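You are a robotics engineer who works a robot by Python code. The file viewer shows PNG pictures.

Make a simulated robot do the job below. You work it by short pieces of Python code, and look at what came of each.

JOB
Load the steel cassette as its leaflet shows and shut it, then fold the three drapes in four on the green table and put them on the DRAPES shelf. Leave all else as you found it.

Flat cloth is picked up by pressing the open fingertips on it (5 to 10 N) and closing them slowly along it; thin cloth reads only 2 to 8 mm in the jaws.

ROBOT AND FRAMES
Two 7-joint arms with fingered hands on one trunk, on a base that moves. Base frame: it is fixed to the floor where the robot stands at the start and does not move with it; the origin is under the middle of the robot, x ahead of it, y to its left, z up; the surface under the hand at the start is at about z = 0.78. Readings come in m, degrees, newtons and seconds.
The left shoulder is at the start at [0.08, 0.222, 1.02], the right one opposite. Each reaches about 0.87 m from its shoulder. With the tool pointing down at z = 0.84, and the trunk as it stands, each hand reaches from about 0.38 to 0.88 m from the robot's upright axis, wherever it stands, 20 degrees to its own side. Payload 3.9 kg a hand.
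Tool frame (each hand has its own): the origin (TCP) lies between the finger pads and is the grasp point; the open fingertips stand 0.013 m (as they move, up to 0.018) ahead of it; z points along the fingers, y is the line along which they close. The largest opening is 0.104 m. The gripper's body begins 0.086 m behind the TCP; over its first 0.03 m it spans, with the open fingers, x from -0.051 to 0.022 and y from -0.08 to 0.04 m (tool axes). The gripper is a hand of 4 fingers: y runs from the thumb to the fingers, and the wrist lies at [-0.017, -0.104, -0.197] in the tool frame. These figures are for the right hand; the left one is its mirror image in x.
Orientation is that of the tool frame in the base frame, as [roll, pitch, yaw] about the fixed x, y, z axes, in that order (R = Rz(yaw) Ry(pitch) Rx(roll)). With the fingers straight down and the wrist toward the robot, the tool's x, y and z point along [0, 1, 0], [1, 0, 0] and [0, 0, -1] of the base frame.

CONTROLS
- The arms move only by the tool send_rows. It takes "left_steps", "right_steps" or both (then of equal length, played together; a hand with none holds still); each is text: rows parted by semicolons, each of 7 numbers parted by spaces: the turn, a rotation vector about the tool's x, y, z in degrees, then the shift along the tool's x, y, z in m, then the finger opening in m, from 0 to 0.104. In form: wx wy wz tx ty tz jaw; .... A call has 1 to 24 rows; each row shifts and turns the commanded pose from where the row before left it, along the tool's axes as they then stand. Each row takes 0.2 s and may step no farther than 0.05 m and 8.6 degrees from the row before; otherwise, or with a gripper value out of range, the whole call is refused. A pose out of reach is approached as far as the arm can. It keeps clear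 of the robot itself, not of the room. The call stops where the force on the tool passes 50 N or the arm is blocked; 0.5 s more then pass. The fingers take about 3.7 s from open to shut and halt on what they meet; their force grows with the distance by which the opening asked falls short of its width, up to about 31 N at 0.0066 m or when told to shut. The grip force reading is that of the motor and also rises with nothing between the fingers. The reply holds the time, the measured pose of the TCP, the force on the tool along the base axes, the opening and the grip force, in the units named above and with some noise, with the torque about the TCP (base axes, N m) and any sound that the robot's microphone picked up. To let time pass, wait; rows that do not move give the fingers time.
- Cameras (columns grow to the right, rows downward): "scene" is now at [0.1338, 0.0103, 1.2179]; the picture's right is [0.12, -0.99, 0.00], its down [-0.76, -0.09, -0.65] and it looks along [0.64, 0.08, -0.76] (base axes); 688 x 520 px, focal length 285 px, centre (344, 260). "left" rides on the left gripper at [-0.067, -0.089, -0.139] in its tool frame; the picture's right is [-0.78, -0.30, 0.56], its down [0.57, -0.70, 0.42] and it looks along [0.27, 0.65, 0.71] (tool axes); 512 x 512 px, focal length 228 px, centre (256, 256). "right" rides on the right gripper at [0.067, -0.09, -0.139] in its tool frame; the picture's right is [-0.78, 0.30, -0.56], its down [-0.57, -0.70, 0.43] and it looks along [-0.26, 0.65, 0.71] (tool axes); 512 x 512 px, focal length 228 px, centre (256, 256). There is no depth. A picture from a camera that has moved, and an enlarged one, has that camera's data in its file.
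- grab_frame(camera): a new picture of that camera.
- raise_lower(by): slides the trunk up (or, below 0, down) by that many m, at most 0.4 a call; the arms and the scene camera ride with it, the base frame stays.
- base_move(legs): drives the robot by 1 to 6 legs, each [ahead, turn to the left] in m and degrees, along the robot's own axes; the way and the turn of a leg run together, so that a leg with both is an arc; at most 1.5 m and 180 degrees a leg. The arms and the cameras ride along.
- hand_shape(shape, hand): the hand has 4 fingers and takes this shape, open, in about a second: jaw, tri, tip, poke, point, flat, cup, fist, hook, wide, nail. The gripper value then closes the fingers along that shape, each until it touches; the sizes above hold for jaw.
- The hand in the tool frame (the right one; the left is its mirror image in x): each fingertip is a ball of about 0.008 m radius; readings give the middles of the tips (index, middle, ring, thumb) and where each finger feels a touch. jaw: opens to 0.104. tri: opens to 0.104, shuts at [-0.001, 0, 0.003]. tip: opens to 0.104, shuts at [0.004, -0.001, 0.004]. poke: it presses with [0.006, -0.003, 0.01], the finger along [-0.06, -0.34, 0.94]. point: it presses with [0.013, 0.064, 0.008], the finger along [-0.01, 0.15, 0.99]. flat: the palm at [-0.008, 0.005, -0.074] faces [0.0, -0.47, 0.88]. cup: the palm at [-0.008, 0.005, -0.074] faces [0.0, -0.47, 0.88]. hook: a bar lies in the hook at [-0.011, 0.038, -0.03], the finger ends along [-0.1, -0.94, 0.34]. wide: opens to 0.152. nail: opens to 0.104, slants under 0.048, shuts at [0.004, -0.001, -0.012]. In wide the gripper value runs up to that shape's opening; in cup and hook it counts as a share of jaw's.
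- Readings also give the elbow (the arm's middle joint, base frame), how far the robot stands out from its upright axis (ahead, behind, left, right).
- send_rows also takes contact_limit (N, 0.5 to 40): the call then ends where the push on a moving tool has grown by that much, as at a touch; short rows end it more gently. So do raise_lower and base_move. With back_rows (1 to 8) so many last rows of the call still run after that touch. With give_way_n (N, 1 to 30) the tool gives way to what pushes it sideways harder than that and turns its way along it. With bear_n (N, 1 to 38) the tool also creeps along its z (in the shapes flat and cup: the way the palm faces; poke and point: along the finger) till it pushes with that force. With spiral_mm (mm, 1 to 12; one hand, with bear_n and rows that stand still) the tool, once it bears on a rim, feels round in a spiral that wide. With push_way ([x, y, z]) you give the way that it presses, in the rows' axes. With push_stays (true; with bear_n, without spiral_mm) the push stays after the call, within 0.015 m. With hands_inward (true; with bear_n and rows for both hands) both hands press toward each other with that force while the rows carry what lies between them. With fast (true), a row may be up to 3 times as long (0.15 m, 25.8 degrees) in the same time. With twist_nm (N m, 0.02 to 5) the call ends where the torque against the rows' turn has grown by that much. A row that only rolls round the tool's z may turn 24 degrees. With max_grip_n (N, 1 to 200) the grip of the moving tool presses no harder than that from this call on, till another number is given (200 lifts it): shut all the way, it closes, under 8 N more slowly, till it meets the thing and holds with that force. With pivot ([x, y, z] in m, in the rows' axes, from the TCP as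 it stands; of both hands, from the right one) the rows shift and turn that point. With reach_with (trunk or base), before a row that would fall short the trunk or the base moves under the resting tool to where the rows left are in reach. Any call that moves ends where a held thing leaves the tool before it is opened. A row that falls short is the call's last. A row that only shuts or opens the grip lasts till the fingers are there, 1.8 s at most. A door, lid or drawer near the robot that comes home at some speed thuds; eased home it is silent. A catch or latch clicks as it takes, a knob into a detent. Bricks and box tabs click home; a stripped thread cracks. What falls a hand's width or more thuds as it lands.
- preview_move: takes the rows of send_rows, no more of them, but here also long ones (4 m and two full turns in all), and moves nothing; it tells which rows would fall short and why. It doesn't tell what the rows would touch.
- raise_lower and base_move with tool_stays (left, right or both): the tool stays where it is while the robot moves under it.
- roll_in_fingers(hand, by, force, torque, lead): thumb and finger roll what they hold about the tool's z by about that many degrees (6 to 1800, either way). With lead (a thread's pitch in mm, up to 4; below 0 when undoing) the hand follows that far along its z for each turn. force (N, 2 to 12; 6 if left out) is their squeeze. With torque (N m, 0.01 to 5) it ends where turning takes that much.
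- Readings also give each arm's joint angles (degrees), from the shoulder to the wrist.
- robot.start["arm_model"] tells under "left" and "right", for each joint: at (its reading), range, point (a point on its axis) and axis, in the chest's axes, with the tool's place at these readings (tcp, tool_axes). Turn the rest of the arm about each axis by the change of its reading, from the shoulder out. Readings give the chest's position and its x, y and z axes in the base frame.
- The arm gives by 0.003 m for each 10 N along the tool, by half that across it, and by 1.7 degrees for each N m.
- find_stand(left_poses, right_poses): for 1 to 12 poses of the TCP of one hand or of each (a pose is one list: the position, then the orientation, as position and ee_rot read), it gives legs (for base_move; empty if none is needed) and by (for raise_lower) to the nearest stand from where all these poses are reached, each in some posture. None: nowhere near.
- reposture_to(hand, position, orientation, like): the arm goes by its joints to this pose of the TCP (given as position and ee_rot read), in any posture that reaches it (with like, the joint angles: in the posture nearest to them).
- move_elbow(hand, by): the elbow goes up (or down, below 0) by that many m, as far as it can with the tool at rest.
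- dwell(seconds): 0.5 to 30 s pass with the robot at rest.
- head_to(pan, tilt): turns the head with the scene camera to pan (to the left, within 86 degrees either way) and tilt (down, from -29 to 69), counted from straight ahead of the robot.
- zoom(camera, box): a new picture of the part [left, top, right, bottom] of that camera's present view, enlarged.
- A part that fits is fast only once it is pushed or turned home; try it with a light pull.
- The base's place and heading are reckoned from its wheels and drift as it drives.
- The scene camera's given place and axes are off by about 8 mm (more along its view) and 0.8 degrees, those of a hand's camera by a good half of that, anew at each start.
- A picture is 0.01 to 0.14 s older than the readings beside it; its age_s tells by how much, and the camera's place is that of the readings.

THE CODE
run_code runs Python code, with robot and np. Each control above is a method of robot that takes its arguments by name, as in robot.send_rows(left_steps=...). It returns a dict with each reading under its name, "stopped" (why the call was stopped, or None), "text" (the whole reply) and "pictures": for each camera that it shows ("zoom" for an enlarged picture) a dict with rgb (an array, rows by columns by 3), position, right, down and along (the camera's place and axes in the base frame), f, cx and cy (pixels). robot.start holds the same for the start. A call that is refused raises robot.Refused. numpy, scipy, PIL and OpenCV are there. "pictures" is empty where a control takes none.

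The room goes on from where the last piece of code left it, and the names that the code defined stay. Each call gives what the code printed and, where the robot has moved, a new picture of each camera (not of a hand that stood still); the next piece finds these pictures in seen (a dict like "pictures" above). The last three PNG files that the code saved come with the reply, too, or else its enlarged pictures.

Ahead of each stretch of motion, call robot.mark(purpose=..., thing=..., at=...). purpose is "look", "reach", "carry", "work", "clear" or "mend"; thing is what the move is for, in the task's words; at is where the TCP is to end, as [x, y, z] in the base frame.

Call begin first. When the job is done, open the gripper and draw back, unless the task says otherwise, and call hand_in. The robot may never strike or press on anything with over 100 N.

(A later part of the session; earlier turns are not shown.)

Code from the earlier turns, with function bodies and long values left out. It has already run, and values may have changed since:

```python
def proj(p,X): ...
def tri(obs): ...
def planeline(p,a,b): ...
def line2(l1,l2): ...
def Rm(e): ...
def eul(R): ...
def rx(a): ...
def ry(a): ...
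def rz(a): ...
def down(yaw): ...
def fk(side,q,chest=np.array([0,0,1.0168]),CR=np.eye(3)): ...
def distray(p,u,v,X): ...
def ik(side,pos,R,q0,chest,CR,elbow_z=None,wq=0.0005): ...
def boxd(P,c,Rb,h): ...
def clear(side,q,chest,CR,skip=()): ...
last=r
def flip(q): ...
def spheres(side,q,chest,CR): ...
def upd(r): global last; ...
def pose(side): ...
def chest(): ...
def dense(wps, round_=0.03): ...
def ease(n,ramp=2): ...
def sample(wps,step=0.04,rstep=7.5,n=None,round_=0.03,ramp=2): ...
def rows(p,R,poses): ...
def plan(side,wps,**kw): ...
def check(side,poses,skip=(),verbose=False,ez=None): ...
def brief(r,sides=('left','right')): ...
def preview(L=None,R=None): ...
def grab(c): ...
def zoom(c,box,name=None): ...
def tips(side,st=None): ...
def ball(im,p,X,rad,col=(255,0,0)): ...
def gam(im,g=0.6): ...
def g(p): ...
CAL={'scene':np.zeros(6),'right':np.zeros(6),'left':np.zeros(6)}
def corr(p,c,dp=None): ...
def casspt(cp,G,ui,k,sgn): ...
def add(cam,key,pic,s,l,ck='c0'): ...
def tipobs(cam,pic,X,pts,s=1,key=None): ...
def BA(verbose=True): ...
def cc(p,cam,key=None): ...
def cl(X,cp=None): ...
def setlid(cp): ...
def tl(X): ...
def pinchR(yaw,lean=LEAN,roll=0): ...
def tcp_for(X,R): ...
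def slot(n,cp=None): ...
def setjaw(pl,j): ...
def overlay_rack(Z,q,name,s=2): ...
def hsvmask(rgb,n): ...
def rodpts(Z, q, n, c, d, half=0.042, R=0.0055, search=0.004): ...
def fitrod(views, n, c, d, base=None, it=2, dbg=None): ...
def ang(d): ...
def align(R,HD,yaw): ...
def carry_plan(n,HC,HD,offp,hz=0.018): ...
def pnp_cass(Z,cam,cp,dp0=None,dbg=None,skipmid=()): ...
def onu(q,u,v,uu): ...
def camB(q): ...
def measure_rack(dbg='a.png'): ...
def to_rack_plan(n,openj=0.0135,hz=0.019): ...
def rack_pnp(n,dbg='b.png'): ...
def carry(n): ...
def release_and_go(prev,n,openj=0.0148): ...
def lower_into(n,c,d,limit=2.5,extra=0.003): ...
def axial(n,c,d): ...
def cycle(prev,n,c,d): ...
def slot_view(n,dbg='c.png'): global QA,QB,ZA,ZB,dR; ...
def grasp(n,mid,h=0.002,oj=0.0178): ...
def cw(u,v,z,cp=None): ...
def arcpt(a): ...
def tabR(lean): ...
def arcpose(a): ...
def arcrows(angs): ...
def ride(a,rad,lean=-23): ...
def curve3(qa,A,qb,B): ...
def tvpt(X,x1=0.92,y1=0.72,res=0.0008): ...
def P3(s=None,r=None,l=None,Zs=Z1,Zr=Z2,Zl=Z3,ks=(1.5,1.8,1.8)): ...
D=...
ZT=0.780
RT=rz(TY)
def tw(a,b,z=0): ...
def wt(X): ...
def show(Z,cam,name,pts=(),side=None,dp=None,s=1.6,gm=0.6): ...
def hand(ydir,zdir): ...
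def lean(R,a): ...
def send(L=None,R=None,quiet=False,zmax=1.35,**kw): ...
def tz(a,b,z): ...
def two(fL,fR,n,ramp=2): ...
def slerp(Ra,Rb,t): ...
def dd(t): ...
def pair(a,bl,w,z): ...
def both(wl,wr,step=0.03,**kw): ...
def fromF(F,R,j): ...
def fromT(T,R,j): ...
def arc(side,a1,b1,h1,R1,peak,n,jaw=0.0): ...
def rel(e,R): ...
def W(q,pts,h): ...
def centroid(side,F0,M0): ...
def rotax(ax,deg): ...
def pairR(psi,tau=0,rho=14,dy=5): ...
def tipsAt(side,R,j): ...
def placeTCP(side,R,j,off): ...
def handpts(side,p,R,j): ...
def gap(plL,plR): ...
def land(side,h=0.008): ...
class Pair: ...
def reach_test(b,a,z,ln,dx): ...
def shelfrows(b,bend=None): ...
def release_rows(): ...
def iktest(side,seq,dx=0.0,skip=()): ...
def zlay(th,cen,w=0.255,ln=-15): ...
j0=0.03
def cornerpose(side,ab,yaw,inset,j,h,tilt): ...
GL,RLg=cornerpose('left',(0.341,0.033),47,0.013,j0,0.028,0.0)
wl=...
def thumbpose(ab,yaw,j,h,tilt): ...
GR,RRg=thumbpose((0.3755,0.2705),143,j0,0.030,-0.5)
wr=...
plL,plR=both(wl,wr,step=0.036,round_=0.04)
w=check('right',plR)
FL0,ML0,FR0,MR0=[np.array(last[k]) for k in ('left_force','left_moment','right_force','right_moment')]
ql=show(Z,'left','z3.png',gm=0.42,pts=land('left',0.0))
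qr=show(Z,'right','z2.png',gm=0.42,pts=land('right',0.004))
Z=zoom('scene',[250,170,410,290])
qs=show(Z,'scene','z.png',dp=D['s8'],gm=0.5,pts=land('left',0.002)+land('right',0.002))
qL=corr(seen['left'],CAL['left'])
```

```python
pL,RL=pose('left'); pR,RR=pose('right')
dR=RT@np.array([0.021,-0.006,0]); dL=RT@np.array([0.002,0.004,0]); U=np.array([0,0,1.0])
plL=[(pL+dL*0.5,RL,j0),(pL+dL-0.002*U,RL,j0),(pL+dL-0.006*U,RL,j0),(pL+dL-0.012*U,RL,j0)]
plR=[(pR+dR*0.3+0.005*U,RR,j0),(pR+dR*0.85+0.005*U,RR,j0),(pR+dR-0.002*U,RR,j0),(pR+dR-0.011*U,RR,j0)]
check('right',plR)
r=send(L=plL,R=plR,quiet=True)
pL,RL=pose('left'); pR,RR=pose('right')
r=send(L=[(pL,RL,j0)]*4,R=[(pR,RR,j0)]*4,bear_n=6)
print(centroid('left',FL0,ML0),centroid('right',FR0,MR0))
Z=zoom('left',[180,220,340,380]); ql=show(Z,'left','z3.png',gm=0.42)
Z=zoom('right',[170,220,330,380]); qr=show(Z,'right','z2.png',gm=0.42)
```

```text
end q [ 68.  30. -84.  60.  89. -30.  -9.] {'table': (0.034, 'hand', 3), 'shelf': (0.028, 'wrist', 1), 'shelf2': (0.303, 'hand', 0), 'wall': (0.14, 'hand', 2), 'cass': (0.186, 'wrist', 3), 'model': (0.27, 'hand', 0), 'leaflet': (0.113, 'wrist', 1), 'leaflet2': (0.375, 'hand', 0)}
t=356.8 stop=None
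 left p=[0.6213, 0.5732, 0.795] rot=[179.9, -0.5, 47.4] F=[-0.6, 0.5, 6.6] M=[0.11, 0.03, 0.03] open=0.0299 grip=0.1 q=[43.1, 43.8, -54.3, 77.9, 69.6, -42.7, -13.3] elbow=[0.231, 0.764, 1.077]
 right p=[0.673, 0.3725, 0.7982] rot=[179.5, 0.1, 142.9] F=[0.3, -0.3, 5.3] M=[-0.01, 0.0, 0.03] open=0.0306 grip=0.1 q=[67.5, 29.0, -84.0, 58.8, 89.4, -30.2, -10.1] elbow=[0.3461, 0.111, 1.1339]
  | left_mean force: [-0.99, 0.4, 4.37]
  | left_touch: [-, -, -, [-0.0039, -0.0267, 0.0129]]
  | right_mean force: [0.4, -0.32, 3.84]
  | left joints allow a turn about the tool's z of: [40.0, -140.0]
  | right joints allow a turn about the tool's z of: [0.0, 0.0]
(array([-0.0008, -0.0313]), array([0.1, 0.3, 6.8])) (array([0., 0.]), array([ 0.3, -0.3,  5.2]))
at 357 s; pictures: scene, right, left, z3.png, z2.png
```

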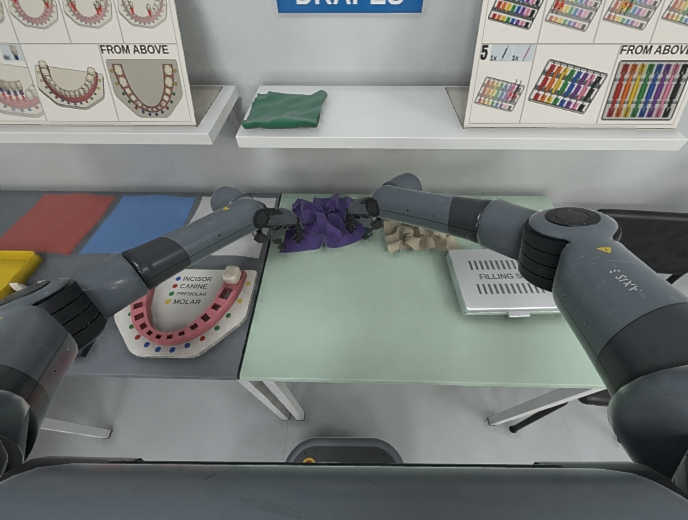

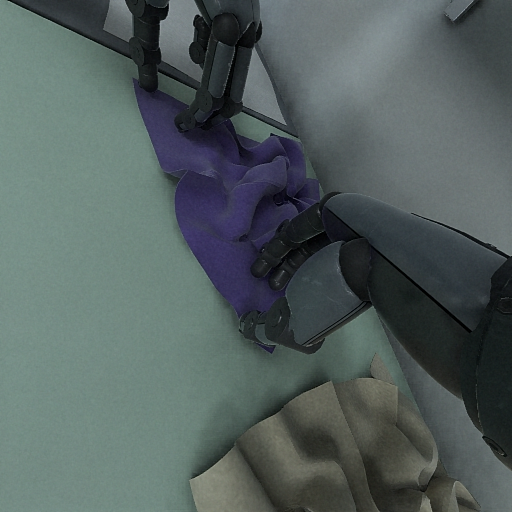

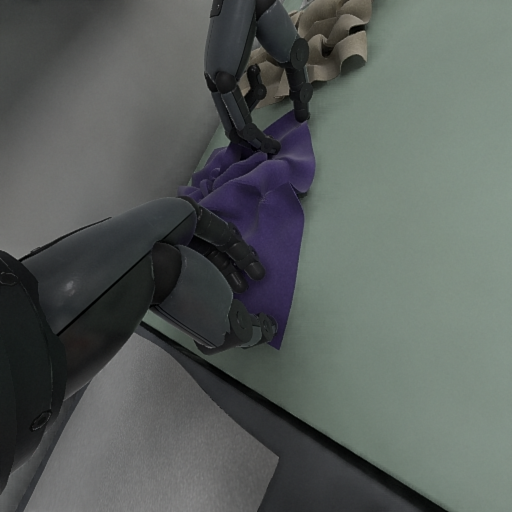

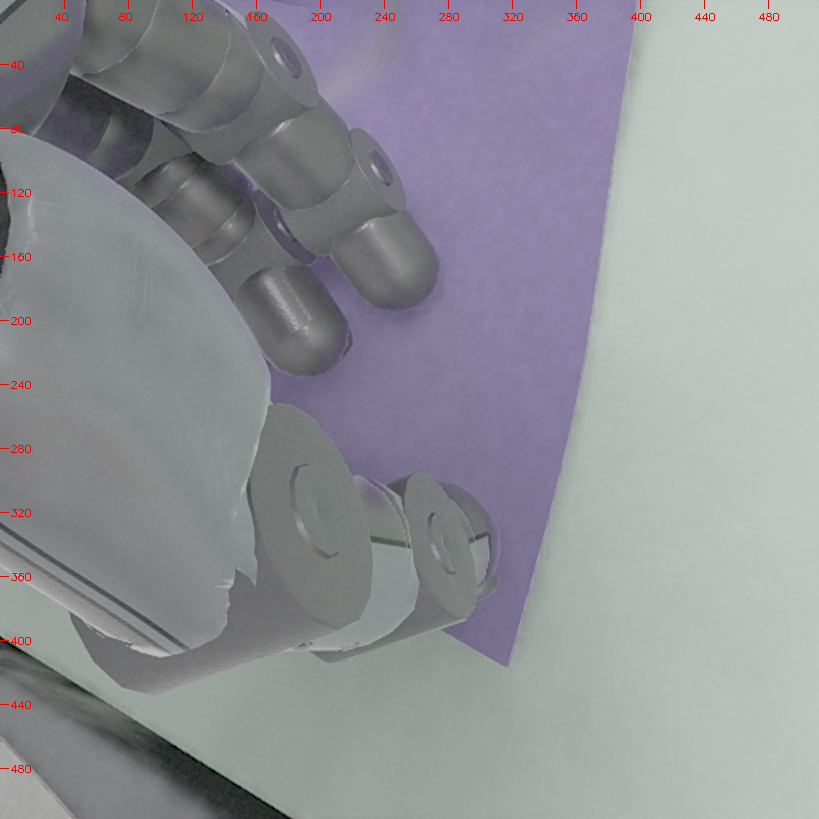

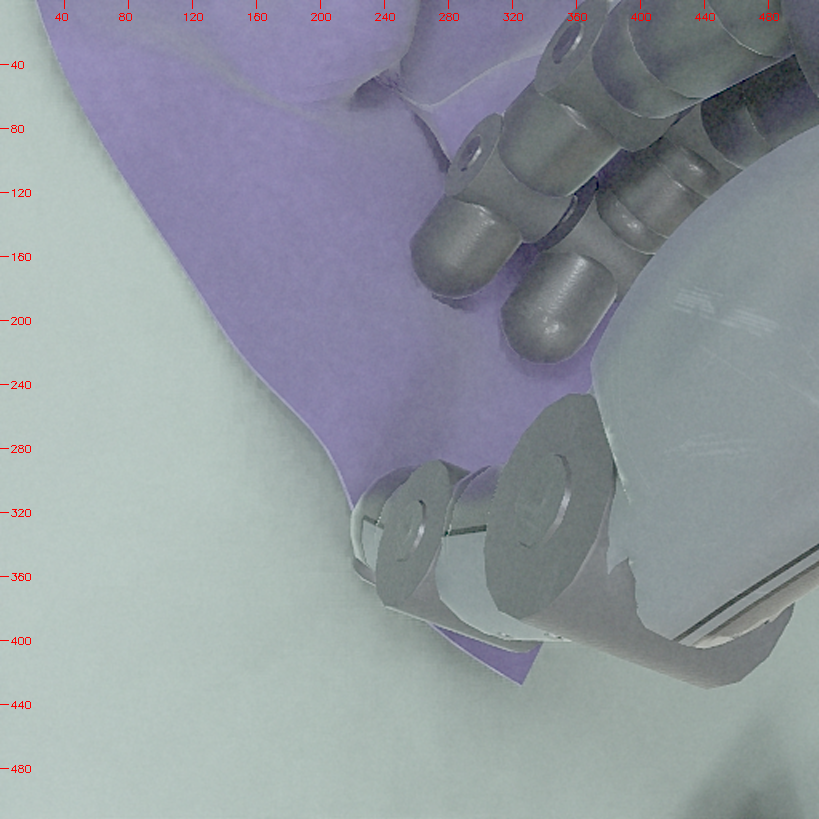

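```python
print('right',W(qr,[(326,427),(270,392),(220,316),(200,277),(150,220),(339,402)],0.005),[wt(x).round(3).tolist() for x in tips('right')])
print('left',W(ql,[(317,416),(350,300),(275,394)],-0.002),[wt(x).round(3).tolist() for x in tips('left')])
Z=zoom('scene',[345,205,385,245]); qs=show(Z,'scene','z.png',dp=D['s8'],gm=0.5)
Z=zoom('left',[265,90,335,160]); ql2=show(Z,'left','z3.png',gm=0.42)
```

```text
right [[0.415, 0.302], [0.401, 0.291], [0.393, 0.272], [0.39, 0.262], [0.38, 0.247], [0.421, 0.297]] [[0.42, 0.234, 0.014], [0.433, 0.248, 0.015], [0.429, 0.283, 0.072], [0.396, 0.277, 0.015]]
left [[0.345, 0.026], [0.346, 0.053], [0.358, 0.027]] [[0.379, 0.078, 0.011], [0.394, 0.064, 0.012], [0.386, 0.029, 0.069], [0.353, 0.039, 0.012]]
at 357 s; pictures: z.png, z3.png
```

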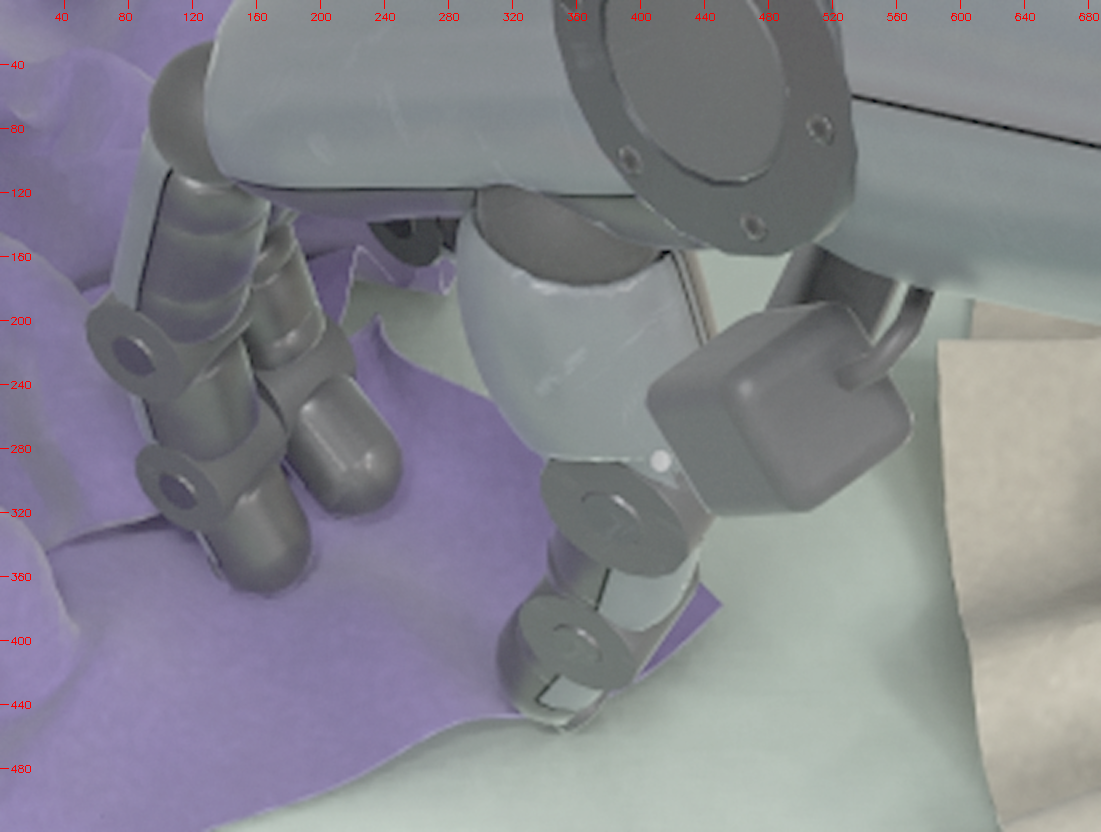

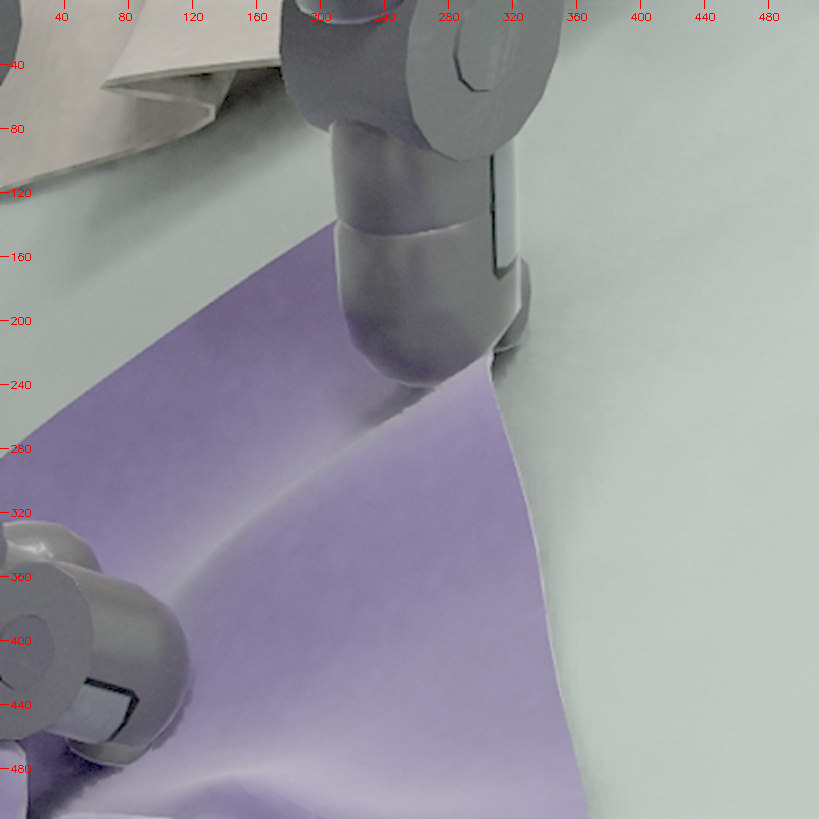

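```python
pL,RL=pose('left'); pR,RR=pose('right')
RL2=RL@rx(0.9); RR2=RR@rx(-0.3)
js=(j0,0.024,0.018,0.012,0.0,0.0)
def close_pair(pL,RL2,pR,RR2,js,bear=7,grip=12):
    for k in range(3):
        r=send(L=[(pL,RL2,j) for j in js],R=[(pR,RR2,j) for j in js],bear_n=bear,max_grip_n=grip)
        if not r['stopped']: break
        pL,RL2=pose('left'); pR,RR2=pose('right'); jm=min(last['left_opening'],last['right_opening'])
        print('resume'); break
    return r
r=close_pair(pL,RL2,pR,RR2,js)
print(centroid('left',FL0,ML0),centroid('right',FR0,MR0))
Z=zoom('left',[180,220,340,380]); ql=show(Z,'left','z3.png',gm=0.42)
Z=zoom('right',[170,220,330,380]); qr=show(Z,'right','z2.png',gm=0.42)
Z=zoom('scene',[270,190,390,280]); qs=show(Z,'scene','z.png',dp=D['s8'],gm=0.5)
```

```text
t=358.3 stop=stopped in row 4 (left hand): the held thing left the tool; the commanded pose is now the measured one
 left p=[0.6226, 0.572, 0.7945] rot=[-179.6, -0.1, 47.4] F=[-0.3, -0.2, 1.1] M=[-0.08, -0.13, 0.03] open=0.0139 grip=12.2 q=[43.6, 43.3, -54.3, 77.2, 70.1, -43.4, -13.6] elbow=[0.234, 0.762, 1.077]
 right p=[0.6729, 0.3724, 0.797] rot=[179.4, 0.0, 142.9] F=[0.1, 0.1, 0.7] M=[0.02, 0.01, 0.01] open=0.0137 grip=12.2 q=[67.3, 29.2, -83.8, 59.1, 89.2, -30.1, -9.9] elbow=[0.346, 0.1101, 1.133]
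  | left_mean force: [0.18, -0.62, 4.94]
  | right_mean force: [0.46, 0.51, 4.24]
  | left joints allow a turn about the tool's z of: [40.0, -140.0]
  | right joints allow a turn about the tool's z of: [0.0, 0.0]
  | stopped in row 4 (left hand): the held thing left the tool; the commanded pose is now the measured one
resume
(array([-0.0283,  0.026 ]), array([ 0.4, -0.4,  1.3])) (array([0.0435, 0.0298]), array([0.1, 0.1, 0.6]))
at 359 s; pictures: scene, right, left, z3.png, z2.png, z.png
```

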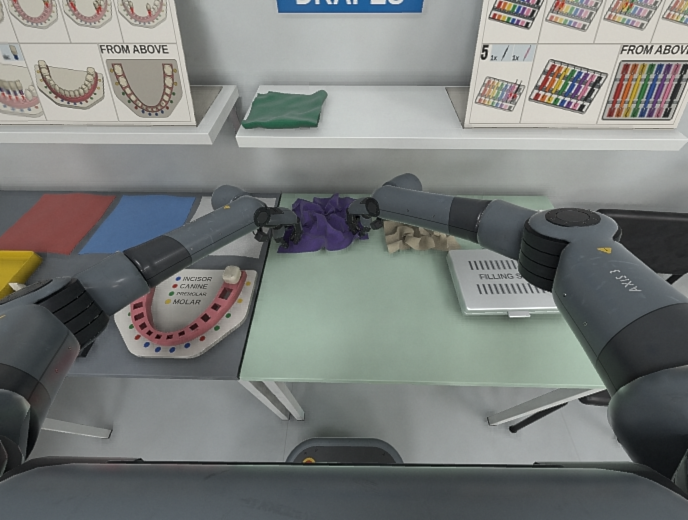

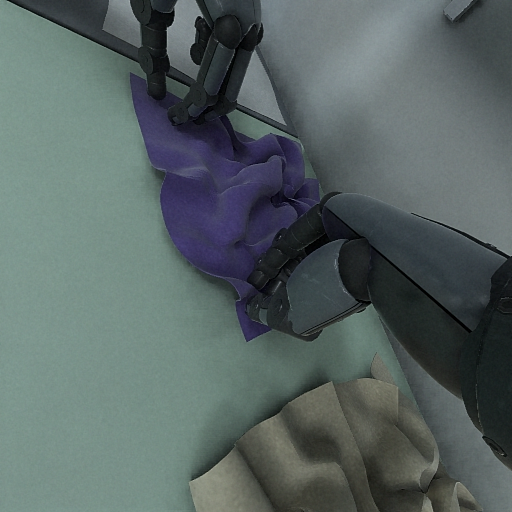

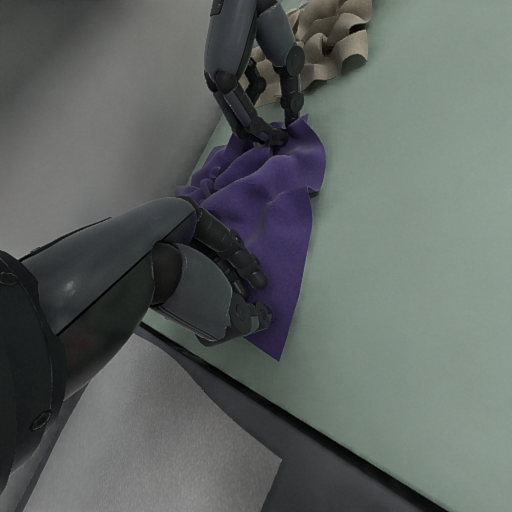

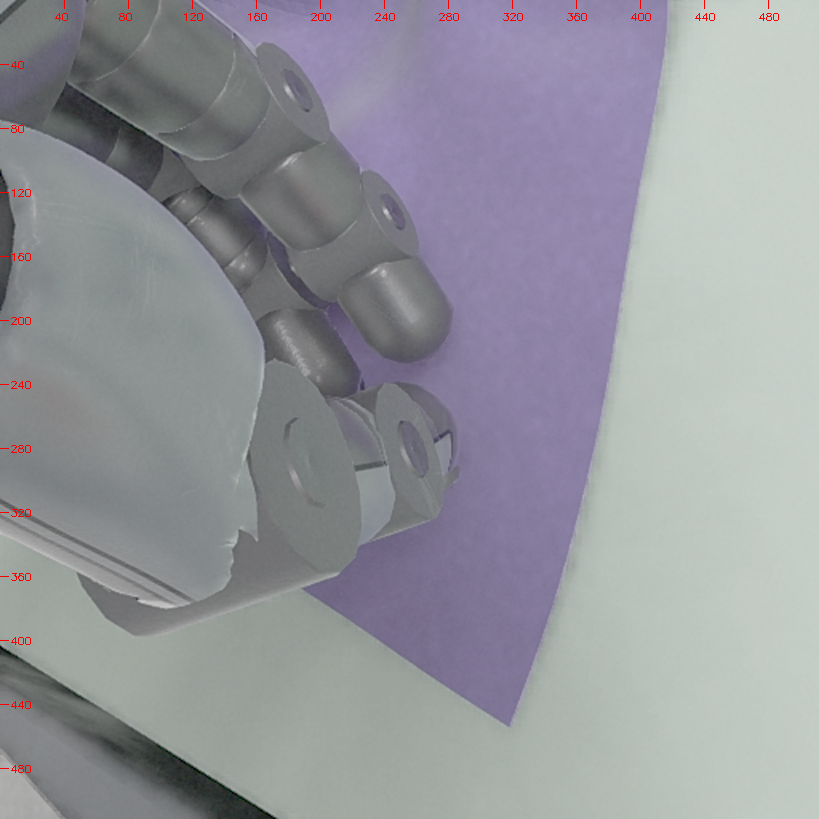

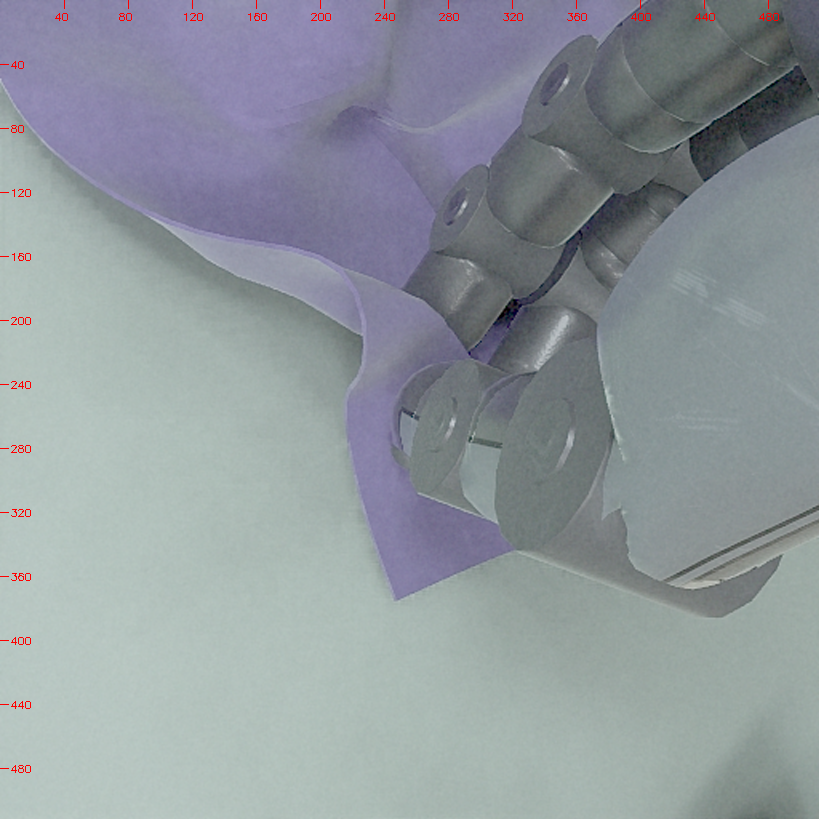

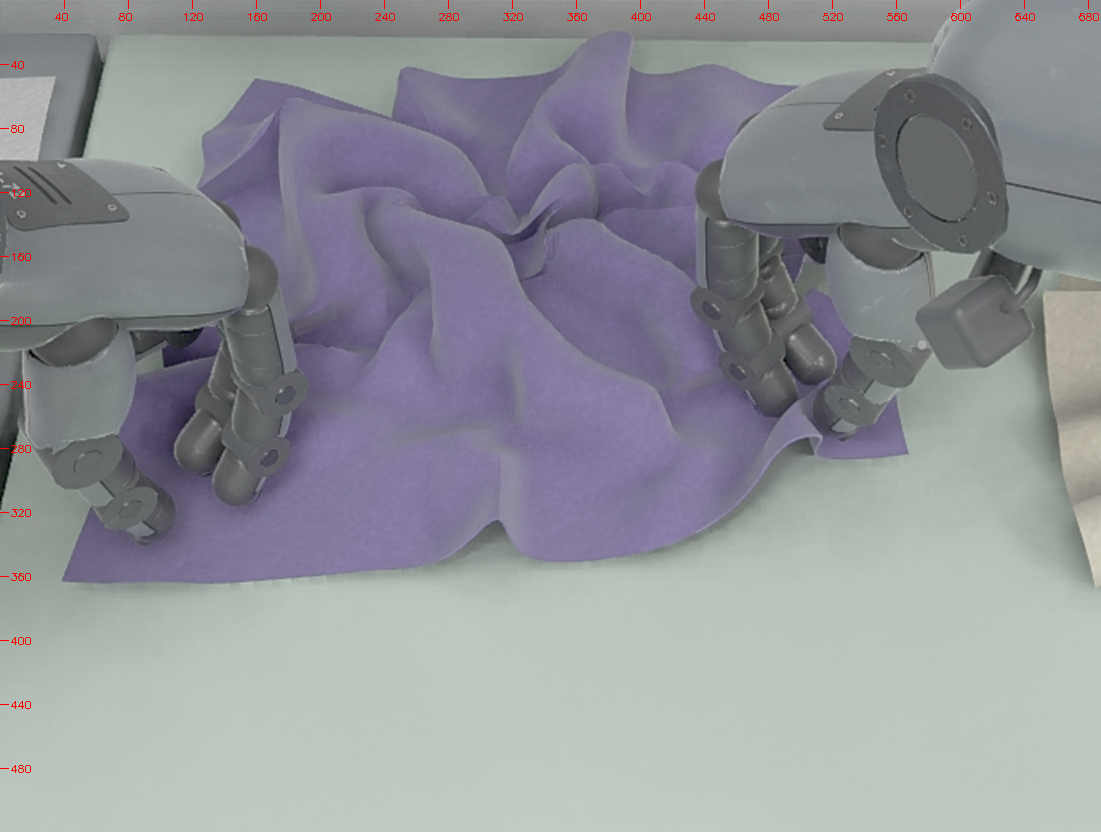

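```python
pR,RR=pose('right')
r=send(R=[(pR,RR,0.012),(pR,RR,0.0),(pR,RR,0.0)],bear_n=5,max_grip_n=12)
cn=W(ql,[(319,453)],-0.002)[0]; print(cn,W(ql,[(365,300),(190,369)],-0.002))
j1=0.04
GL,RLg=cornerpose('left',cn,47,0.013,j1,0.016,-0.2)
pL,RL=pose('left')
robot.mark(purpose='mend',thing='purple drape',at=list(GL))
r=send(L=[(pL+0.006*U,RL,0.016),((pL+GL)/2+0.007*U,RLg,0.028),(GL+0.006*U,RLg,j1),(GL+0.004*U,RLg,j1),(GL,RLg,j1)],quiet=True)
pL,RL=pose('left')
r=send(L=[(pL,RL,j1)]*4,bear_n=9.5); print(centroid('left',FL0,ML0))
Z=zoom('left',[180,220,340,380]); ql=show(Z,'left','z3.png',gm=0.42)
```

```text
t=360.8 stop=None
 right p=[0.6732, 0.3725, 0.7971] rot=[179.3, 0.1, 142.9] F=[0.0, -0.5, 5.1] M=[-0.01, 0.04, 0.01] open=0.007 grip=12.5 q=[67.2, 28.9, -83.7, 58.7, 89.2, -30.1, -10.2] elbow=[0.3461, 0.1111, 1.1332]
  | left_mean force: [-1.05, 1.0, 3.39]
  | right_mean force: [-0.05, -0.35, 4.02]
  | right joints allow a turn about the tool's z of: [0.0, 0.0]
[0.343, 0.02] [[0.343, 0.055], [0.385, 0.025]]
t=363.1 stop=None
 left p=[0.6235, 0.5771, 0.7943] rot=[179.8, 0.0, 46.9] F=[-2.1, 0.2, 9.0] M=[-0.08, -0.2, 0.04] open=0.04 grip=0.0 q=[43.5, 43.4, -53.6, 76.2, 72.1, -43.2, -16.4] elbow=[0.233, 0.7617, 1.0771]
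  | left_mean force: [-1.6, 0.13, 7.14]
  | left_touch: [-, -, -, [-0.0043, -0.0335, 0.0132]]
  | right_mean force: [0.68, -0.14, 4.07]
  | left joints allow a turn about the tool's z of: [40.0, -140.0]
(array([0.0012, 0.0093]), array([-1.4,  0. ,  9.2]))
at 363 s; pictures: scene, left, z3.png
```

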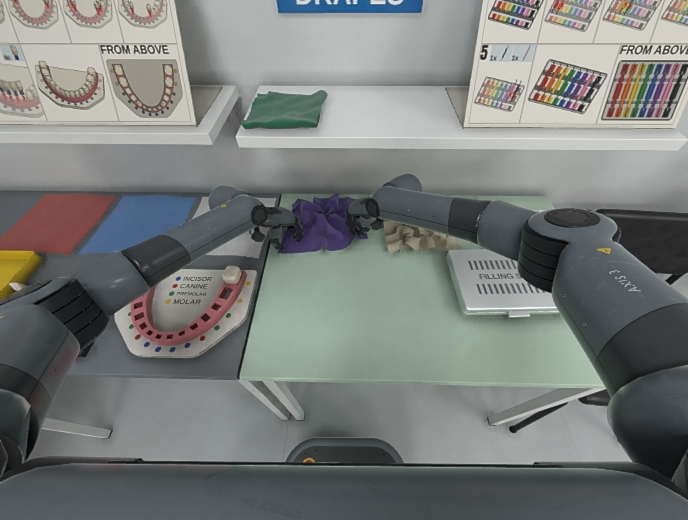

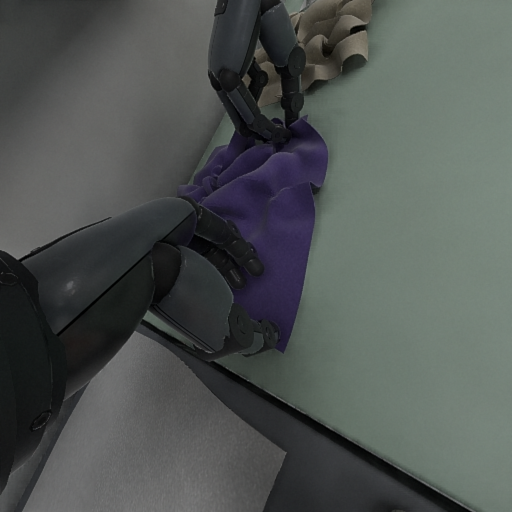

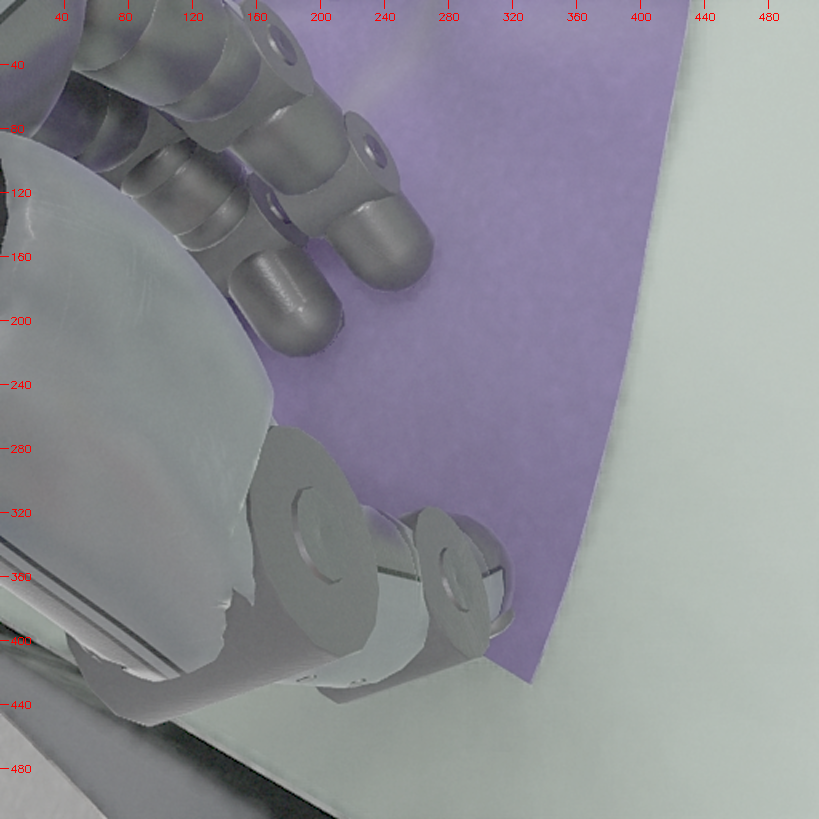

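```python
pL,RL=pose('left')
r=send(L=[(pL,RL@rx(-0.4),j1),(pL,RL@rx(-0.5),0.036),(pL,RL@rx(-0.6),0.032),(pL,RL@rx(-0.7),0.028)],bear_n=9.5,max_grip_n=14); print(centroid('left',FL0,ML0),last['left_fingertips'])
Z=zoom('left',[180,220,340,380]); ql=show(Z,'left','z3.png',gm=0.42)
Z=zoom('right',[110,50,250,190]); qr=show(Z,'right','z2.png',gm=0.42)
```

```text
t=364.4 stop=None
 left p=[0.6238, 0.5759, 0.7928] rot=[178.7, 0.2, 46.8] F=[0.1, -0.9, 7.1] M=[-0.19, -0.19, 0.06] open=0.0214 grip=4.2 q=[42.8, 43.4, -53.2, 76.4, 72.5, -42.1, -17.1] elbow=[0.2309, 0.7631, 1.0752]
  | left joints allow a turn about the tool's z of: [40.0, -140.0]
(array([-0.0104,  0.021 ]), array([ 0.8, -1.1,  7.3])) [[-0.0079, 0.0142, 0.0028], [0.0111, 0.015, 0.0018], [0.0309, -0.0074, -0.0608], [-0.0009, -0.0098, 0.0]]
at 365 s; pictures: scene, left, z3.png, z2.png
```

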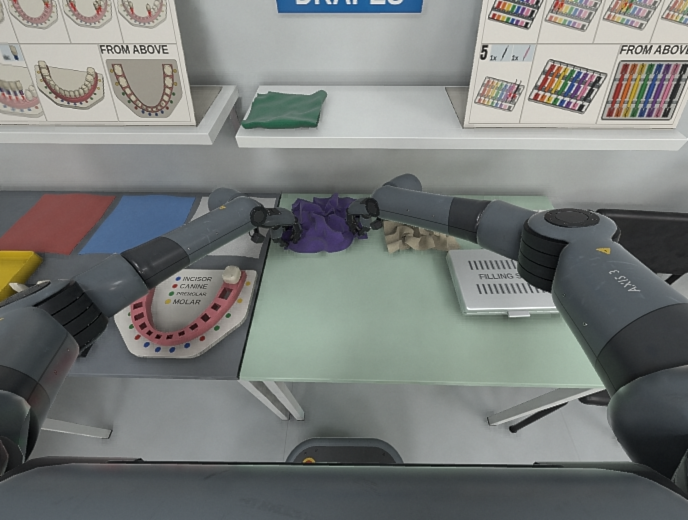

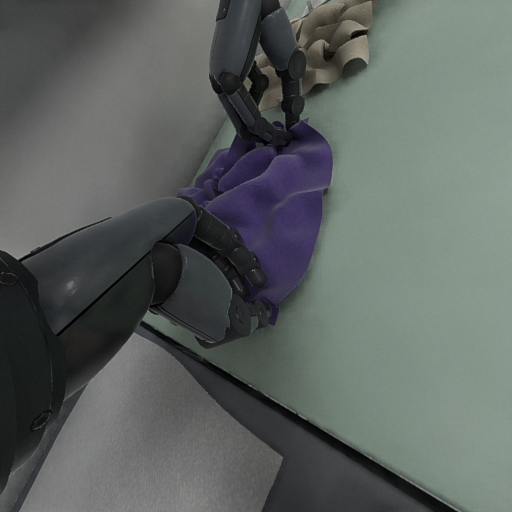

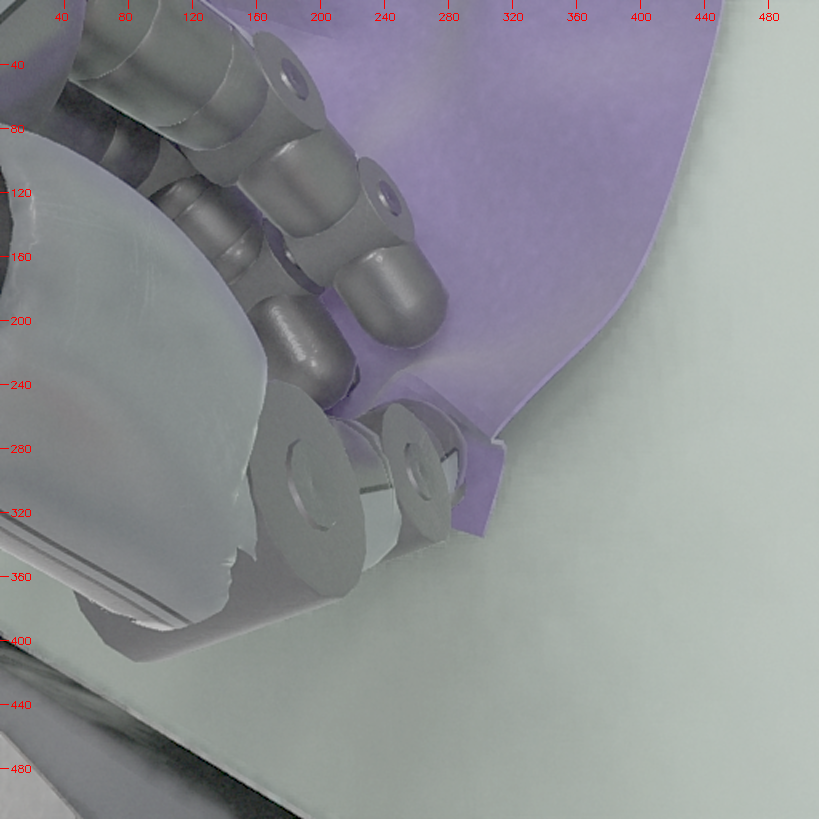

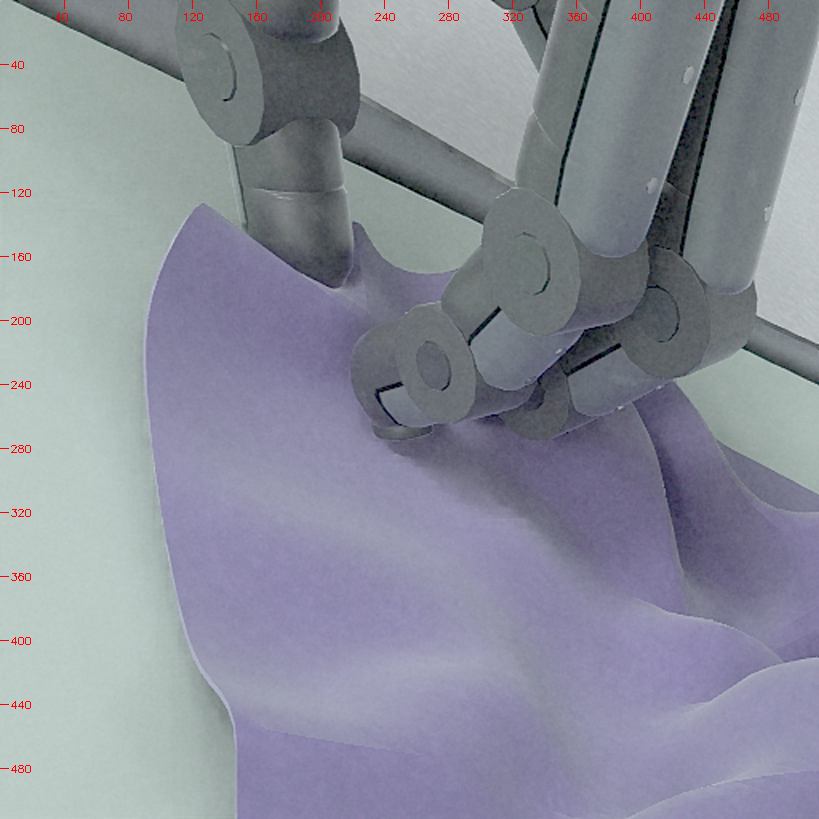

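```python
pL,RL=pose('left')
r=send(L=[(pL,RL@rx(-0.5),0.016),(pL,RL@rx(-0.8),0.0),(pL,RL@rx(-0.8),0.0)],bear_n=7,max_grip_n=12); print(last['left_fingertips'],last['right_opening'])
Z=zoom('left',[200,240,320,360]); ql=show(Z,'left','z3.png',gm=0.42)
Z=zoom('right',[190,240,310,360]); qr=show(Z,'right','z2.png',gm=0.42)
Z=zoom('scene',[270,190,390,280]); qs=show(Z,'scene','z.png',dp=D['s8'],gm=0.5)
```

```text
t=365.8 stop=None
 left p=[0.6239, 0.5767, 0.7928] rot=[178.3, 0.1, 46.8] F=[0.4, -1.0, 6.4] M=[-0.14, -0.15, 0.07] open=0.0092 grip=12.3 q=[42.6, 43.6, -53.0, 76.5, 72.6, -41.8, -17.3] elbow=[0.23, 0.764, 1.0749]
  | left joints allow a turn about the tool's z of: [40.0, -140.0]
[[-0.0081, 0.0089, 0.002], [0.0104, 0.0071, 0.0008], [0.0303, -0.0051, -0.0652], [-0.0018, -0.0036, -0.0012]] 0.0072
at 366 s; pictures: scene, left, z3.png, z2.png, z.png
```

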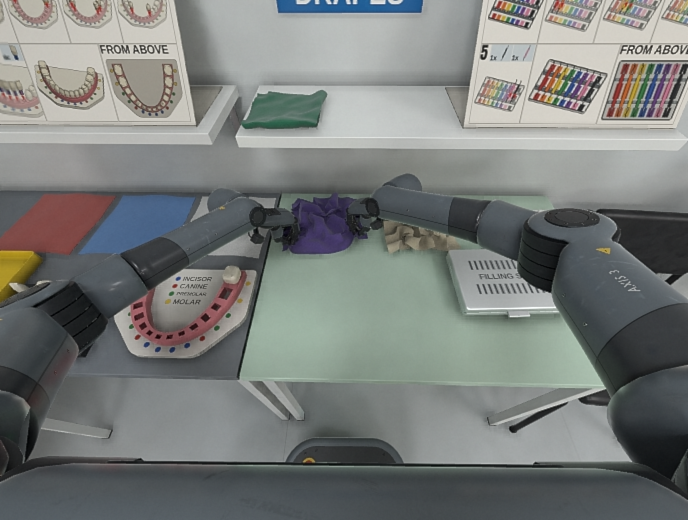

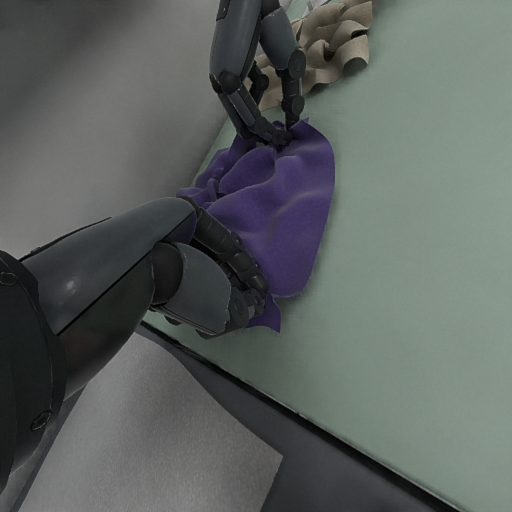

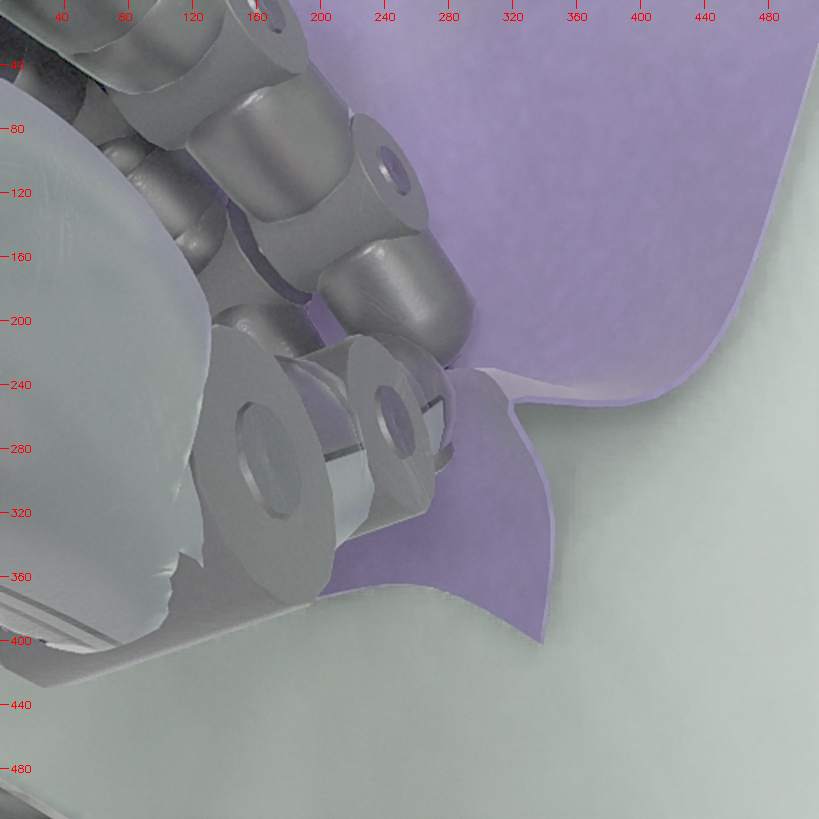

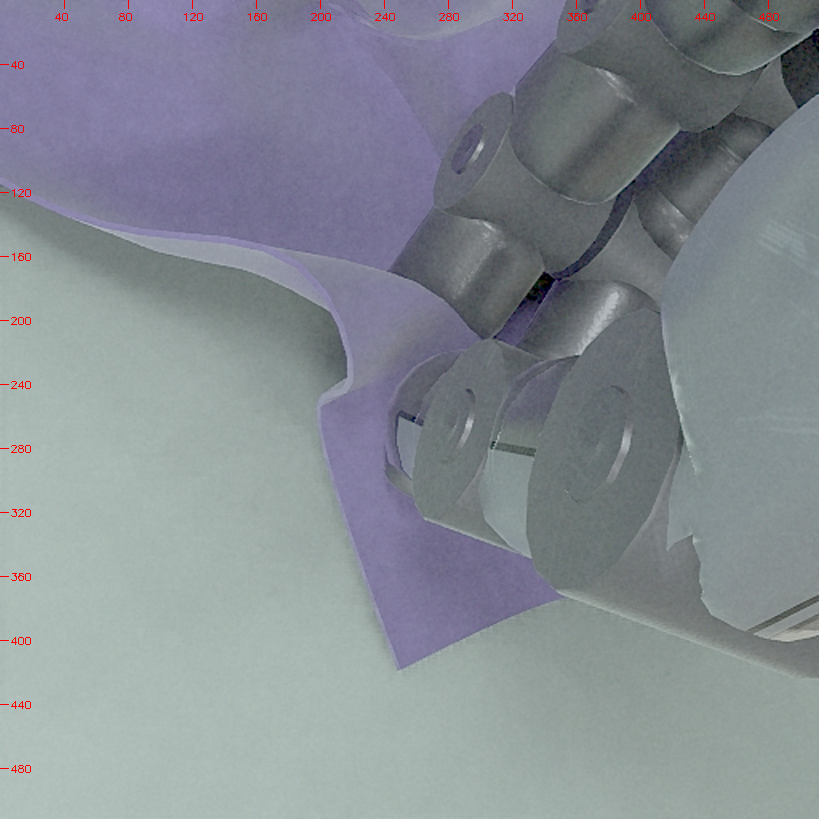

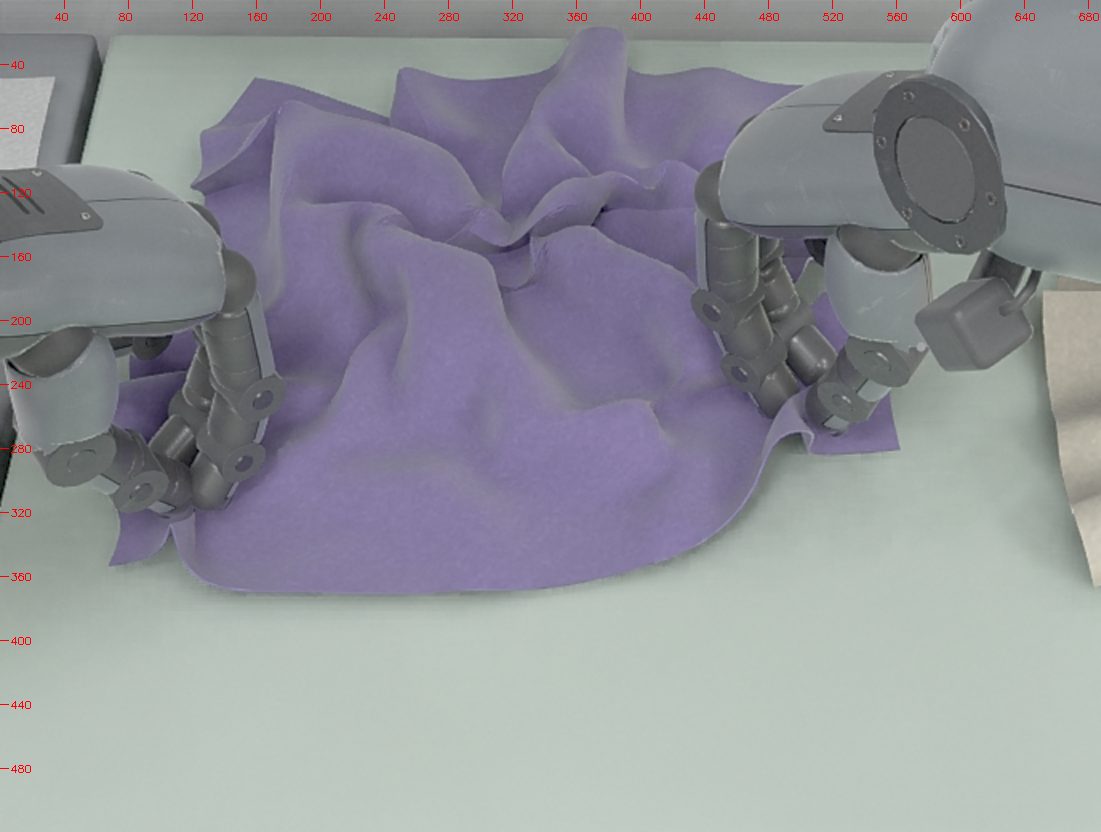

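```python
th_=33.0; cen=np.array([0.175,0.25]); t_=np.radians(th_)
dv=np.array([np.cos(t_),-np.sin(t_)]); ev=np.array([np.sin(t_),np.cos(t_)])
def zpose(s,h,w,ln=0,lat=0.0):
    out=[]
    for sg,yw in ((-1,48),(1,138)):
        ab=cen+dv*s+ev*(lat+sg*w/2)
        ax=RT@np.array([ev[0],-ev[1],0])
        out.append((tw(ab[0],ab[1],h),rotax(ax,-ln)@down(yw+th_),0.0))
    return out
robot.mark(purpose='carry',thing='purple drape',at=list(zpose(-0.09,0.33,0.232)[1][0]))
pL,RL=pose('left'); pR,RR=pose('right')
wl=[(pL+np.array([-0.008,0,0.012]),RL,0),(tw(0.29,0.075,0.05),down(55),0)]
wr=[(pR+np.array([-0.012,0,0.010]),RR,0),(tw(0.335,0.293,0.045),down(146),0)]
plL,plR=both(wl,wr,step=0.025); w=check('right',plR); w2=check('left',plL)
r=send(L=plL,R=plR)
if not r['stopped']:
    r=upd(robot.base_move(legs=[[-0.09,0]])); brief(r); print([l for l in r['text'].split('\n') if 'robot x' in l or 'chest pos' in l])
a_=zpose(-0.02,0.17,0.228,-6); b_=zpose(-0.09,0.33,0.232,-12)
plL,plR=both([a_[0],b_[0]],[a_[1],b_[1]],step=0.033)
print([round(float(np.linalg.norm(a[0]-b[0])),3) for a,b in zip(plL,plR)])
check('left',plL); check('right',plR); preview(L=plL,R=plR); print(b_[0][1][:,2])
```

```text
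end q [ 66.  49. -87.  90.  74. -29.   7.] {'table': (0.036, 'hand', 0), 'shelf': (0.042, 'wrist', 1), 'shelf2': (0.314, 'hand', 0), 'wall': (0.146, 'hand', 0), 'cass': (0.17, 'neck', 5), 'model': (0.275, 'hand', 1), 'leaflet': (0.12, 'wrist', 2), 'leaflet2': (0.386, 'hand', 0)}
end q [ 31.  53. -50. 105.  48. -48.  15.] {'table': (0.034, 'hand', 0), 'shelf': (0.075, 'wrist', 0), 'shelf2': (0.069, 'wrist', 0), 'wall': (0.184, 'hand', 0), 'cass': (0.393, 'hand', 5), 'model': (0.065, 'hand', 2), 'leaflet': (0.416, 'hand', 5), 'leaflet2': (0.122, 'wrist', 0)}
t=367.2 stop=stopped in row 4 (left hand): the held thing left the tool; the commanded pose is now the measured one
 left p=[0.5848, 0.5662, 0.8113] rot=[179.1, 0.3, 50.5] F=[-0.6, 0.0, -0.7] M=[-0.04, -0.12, 0.04] open=0.0 grip=10.8 q=[36.7, 49.9, -52.3, 92.4, 60.5, -43.2, -0.1] elbow=[0.1991, 0.793, 1.074]
 right p=[0.6361, 0.3564, 0.8106] rot=[179.8, 0.0, 144.2] F=[0.1, 0.0, -0.1] M=[0.0, 0.02, 0.01] open=0.0068 grip=12.1 q=[66.9, 40.1, -86.8, 77.0, 79.4, -28.5, 2.4] elbow=[0.3371, 0.0569, 1.15]
  | left joints allow a turn about the tool's z of: [80.0, -170.0]
  | right joints allow a turn about the tool's z of: [0.0, 0.0]
  | stopped in row 4 (left hand): the held thing left the tool; the commanded pose is now the measured one
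[0.216, 0.216, 0.217, 0.218, 0.219, 0.22, 0.221, 0.223, 0.225, 0.228, 0.23, 0.23, 0.23, 0.231, 0.231, 0.232, 0.232]
16 [0.2958 0.4094 1.11  ] [  -2.  -23.  -68.  141.  -59. -115.    2.] 0.004
end q [  -2.  -23.  -68.  141.  -59. -115.    2.] {'table': (0.05, 'hand', 0), 'shelf': (0.096, 'wrist', 0), 'shelf2': (0.095, 'wrist', 0), 'wall': (0.226, 'hand', 0), 'cass': (0.362, 'hand', 9), 'model': (0.064, 'hand', 0), 'leaflet': (0.392, 'hand', 5), 'leaflet2': (0.153, 'wrist', 0)}
end q [ 76. 108. -62. 136. 134. -45. -43.] {'table': (0.05, 'hand', 0), 'shelf': (0.047, 'wrist', 0), 'shelf2': (0.321, 'hand', 0), 'wall': (0.184, 'hand', 0), 'cass': (0.176, 'neck', 0), 'model': (0.276, 'hand', 0), 'leaflet': (0.111, 'wrist', 2), 'leaflet2': (0.394, 'hand', 0)}
left hand would fall short: row 12, 13, 14, 15, 16, 17 (row 12: the arm would meet the robot's body; short by 0.025 m and 1.0 degrees; another posture of the arm reaches the last pose; with reach_with the robot looks for a place from which the rows are in reach)
left fingertips at the last pose, as now bent (base frame): [[0.299, 0.402, 1.106], [0.302, 0.419, 1.109], [0.283, 0.433, 1.166], [0.288, 0.41, 1.106]]
right fingertips at the last pose, as now bent (base frame): [[0.426, 0.231, 1.107], [0.445, 0.227, 1.109], [0.45, 0.203, 1.176], [0.43, 0.214, 1.107]]
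[ 0.1682  0.1222 -0.9781]
at 367 s; pictures: scene, right, left
```

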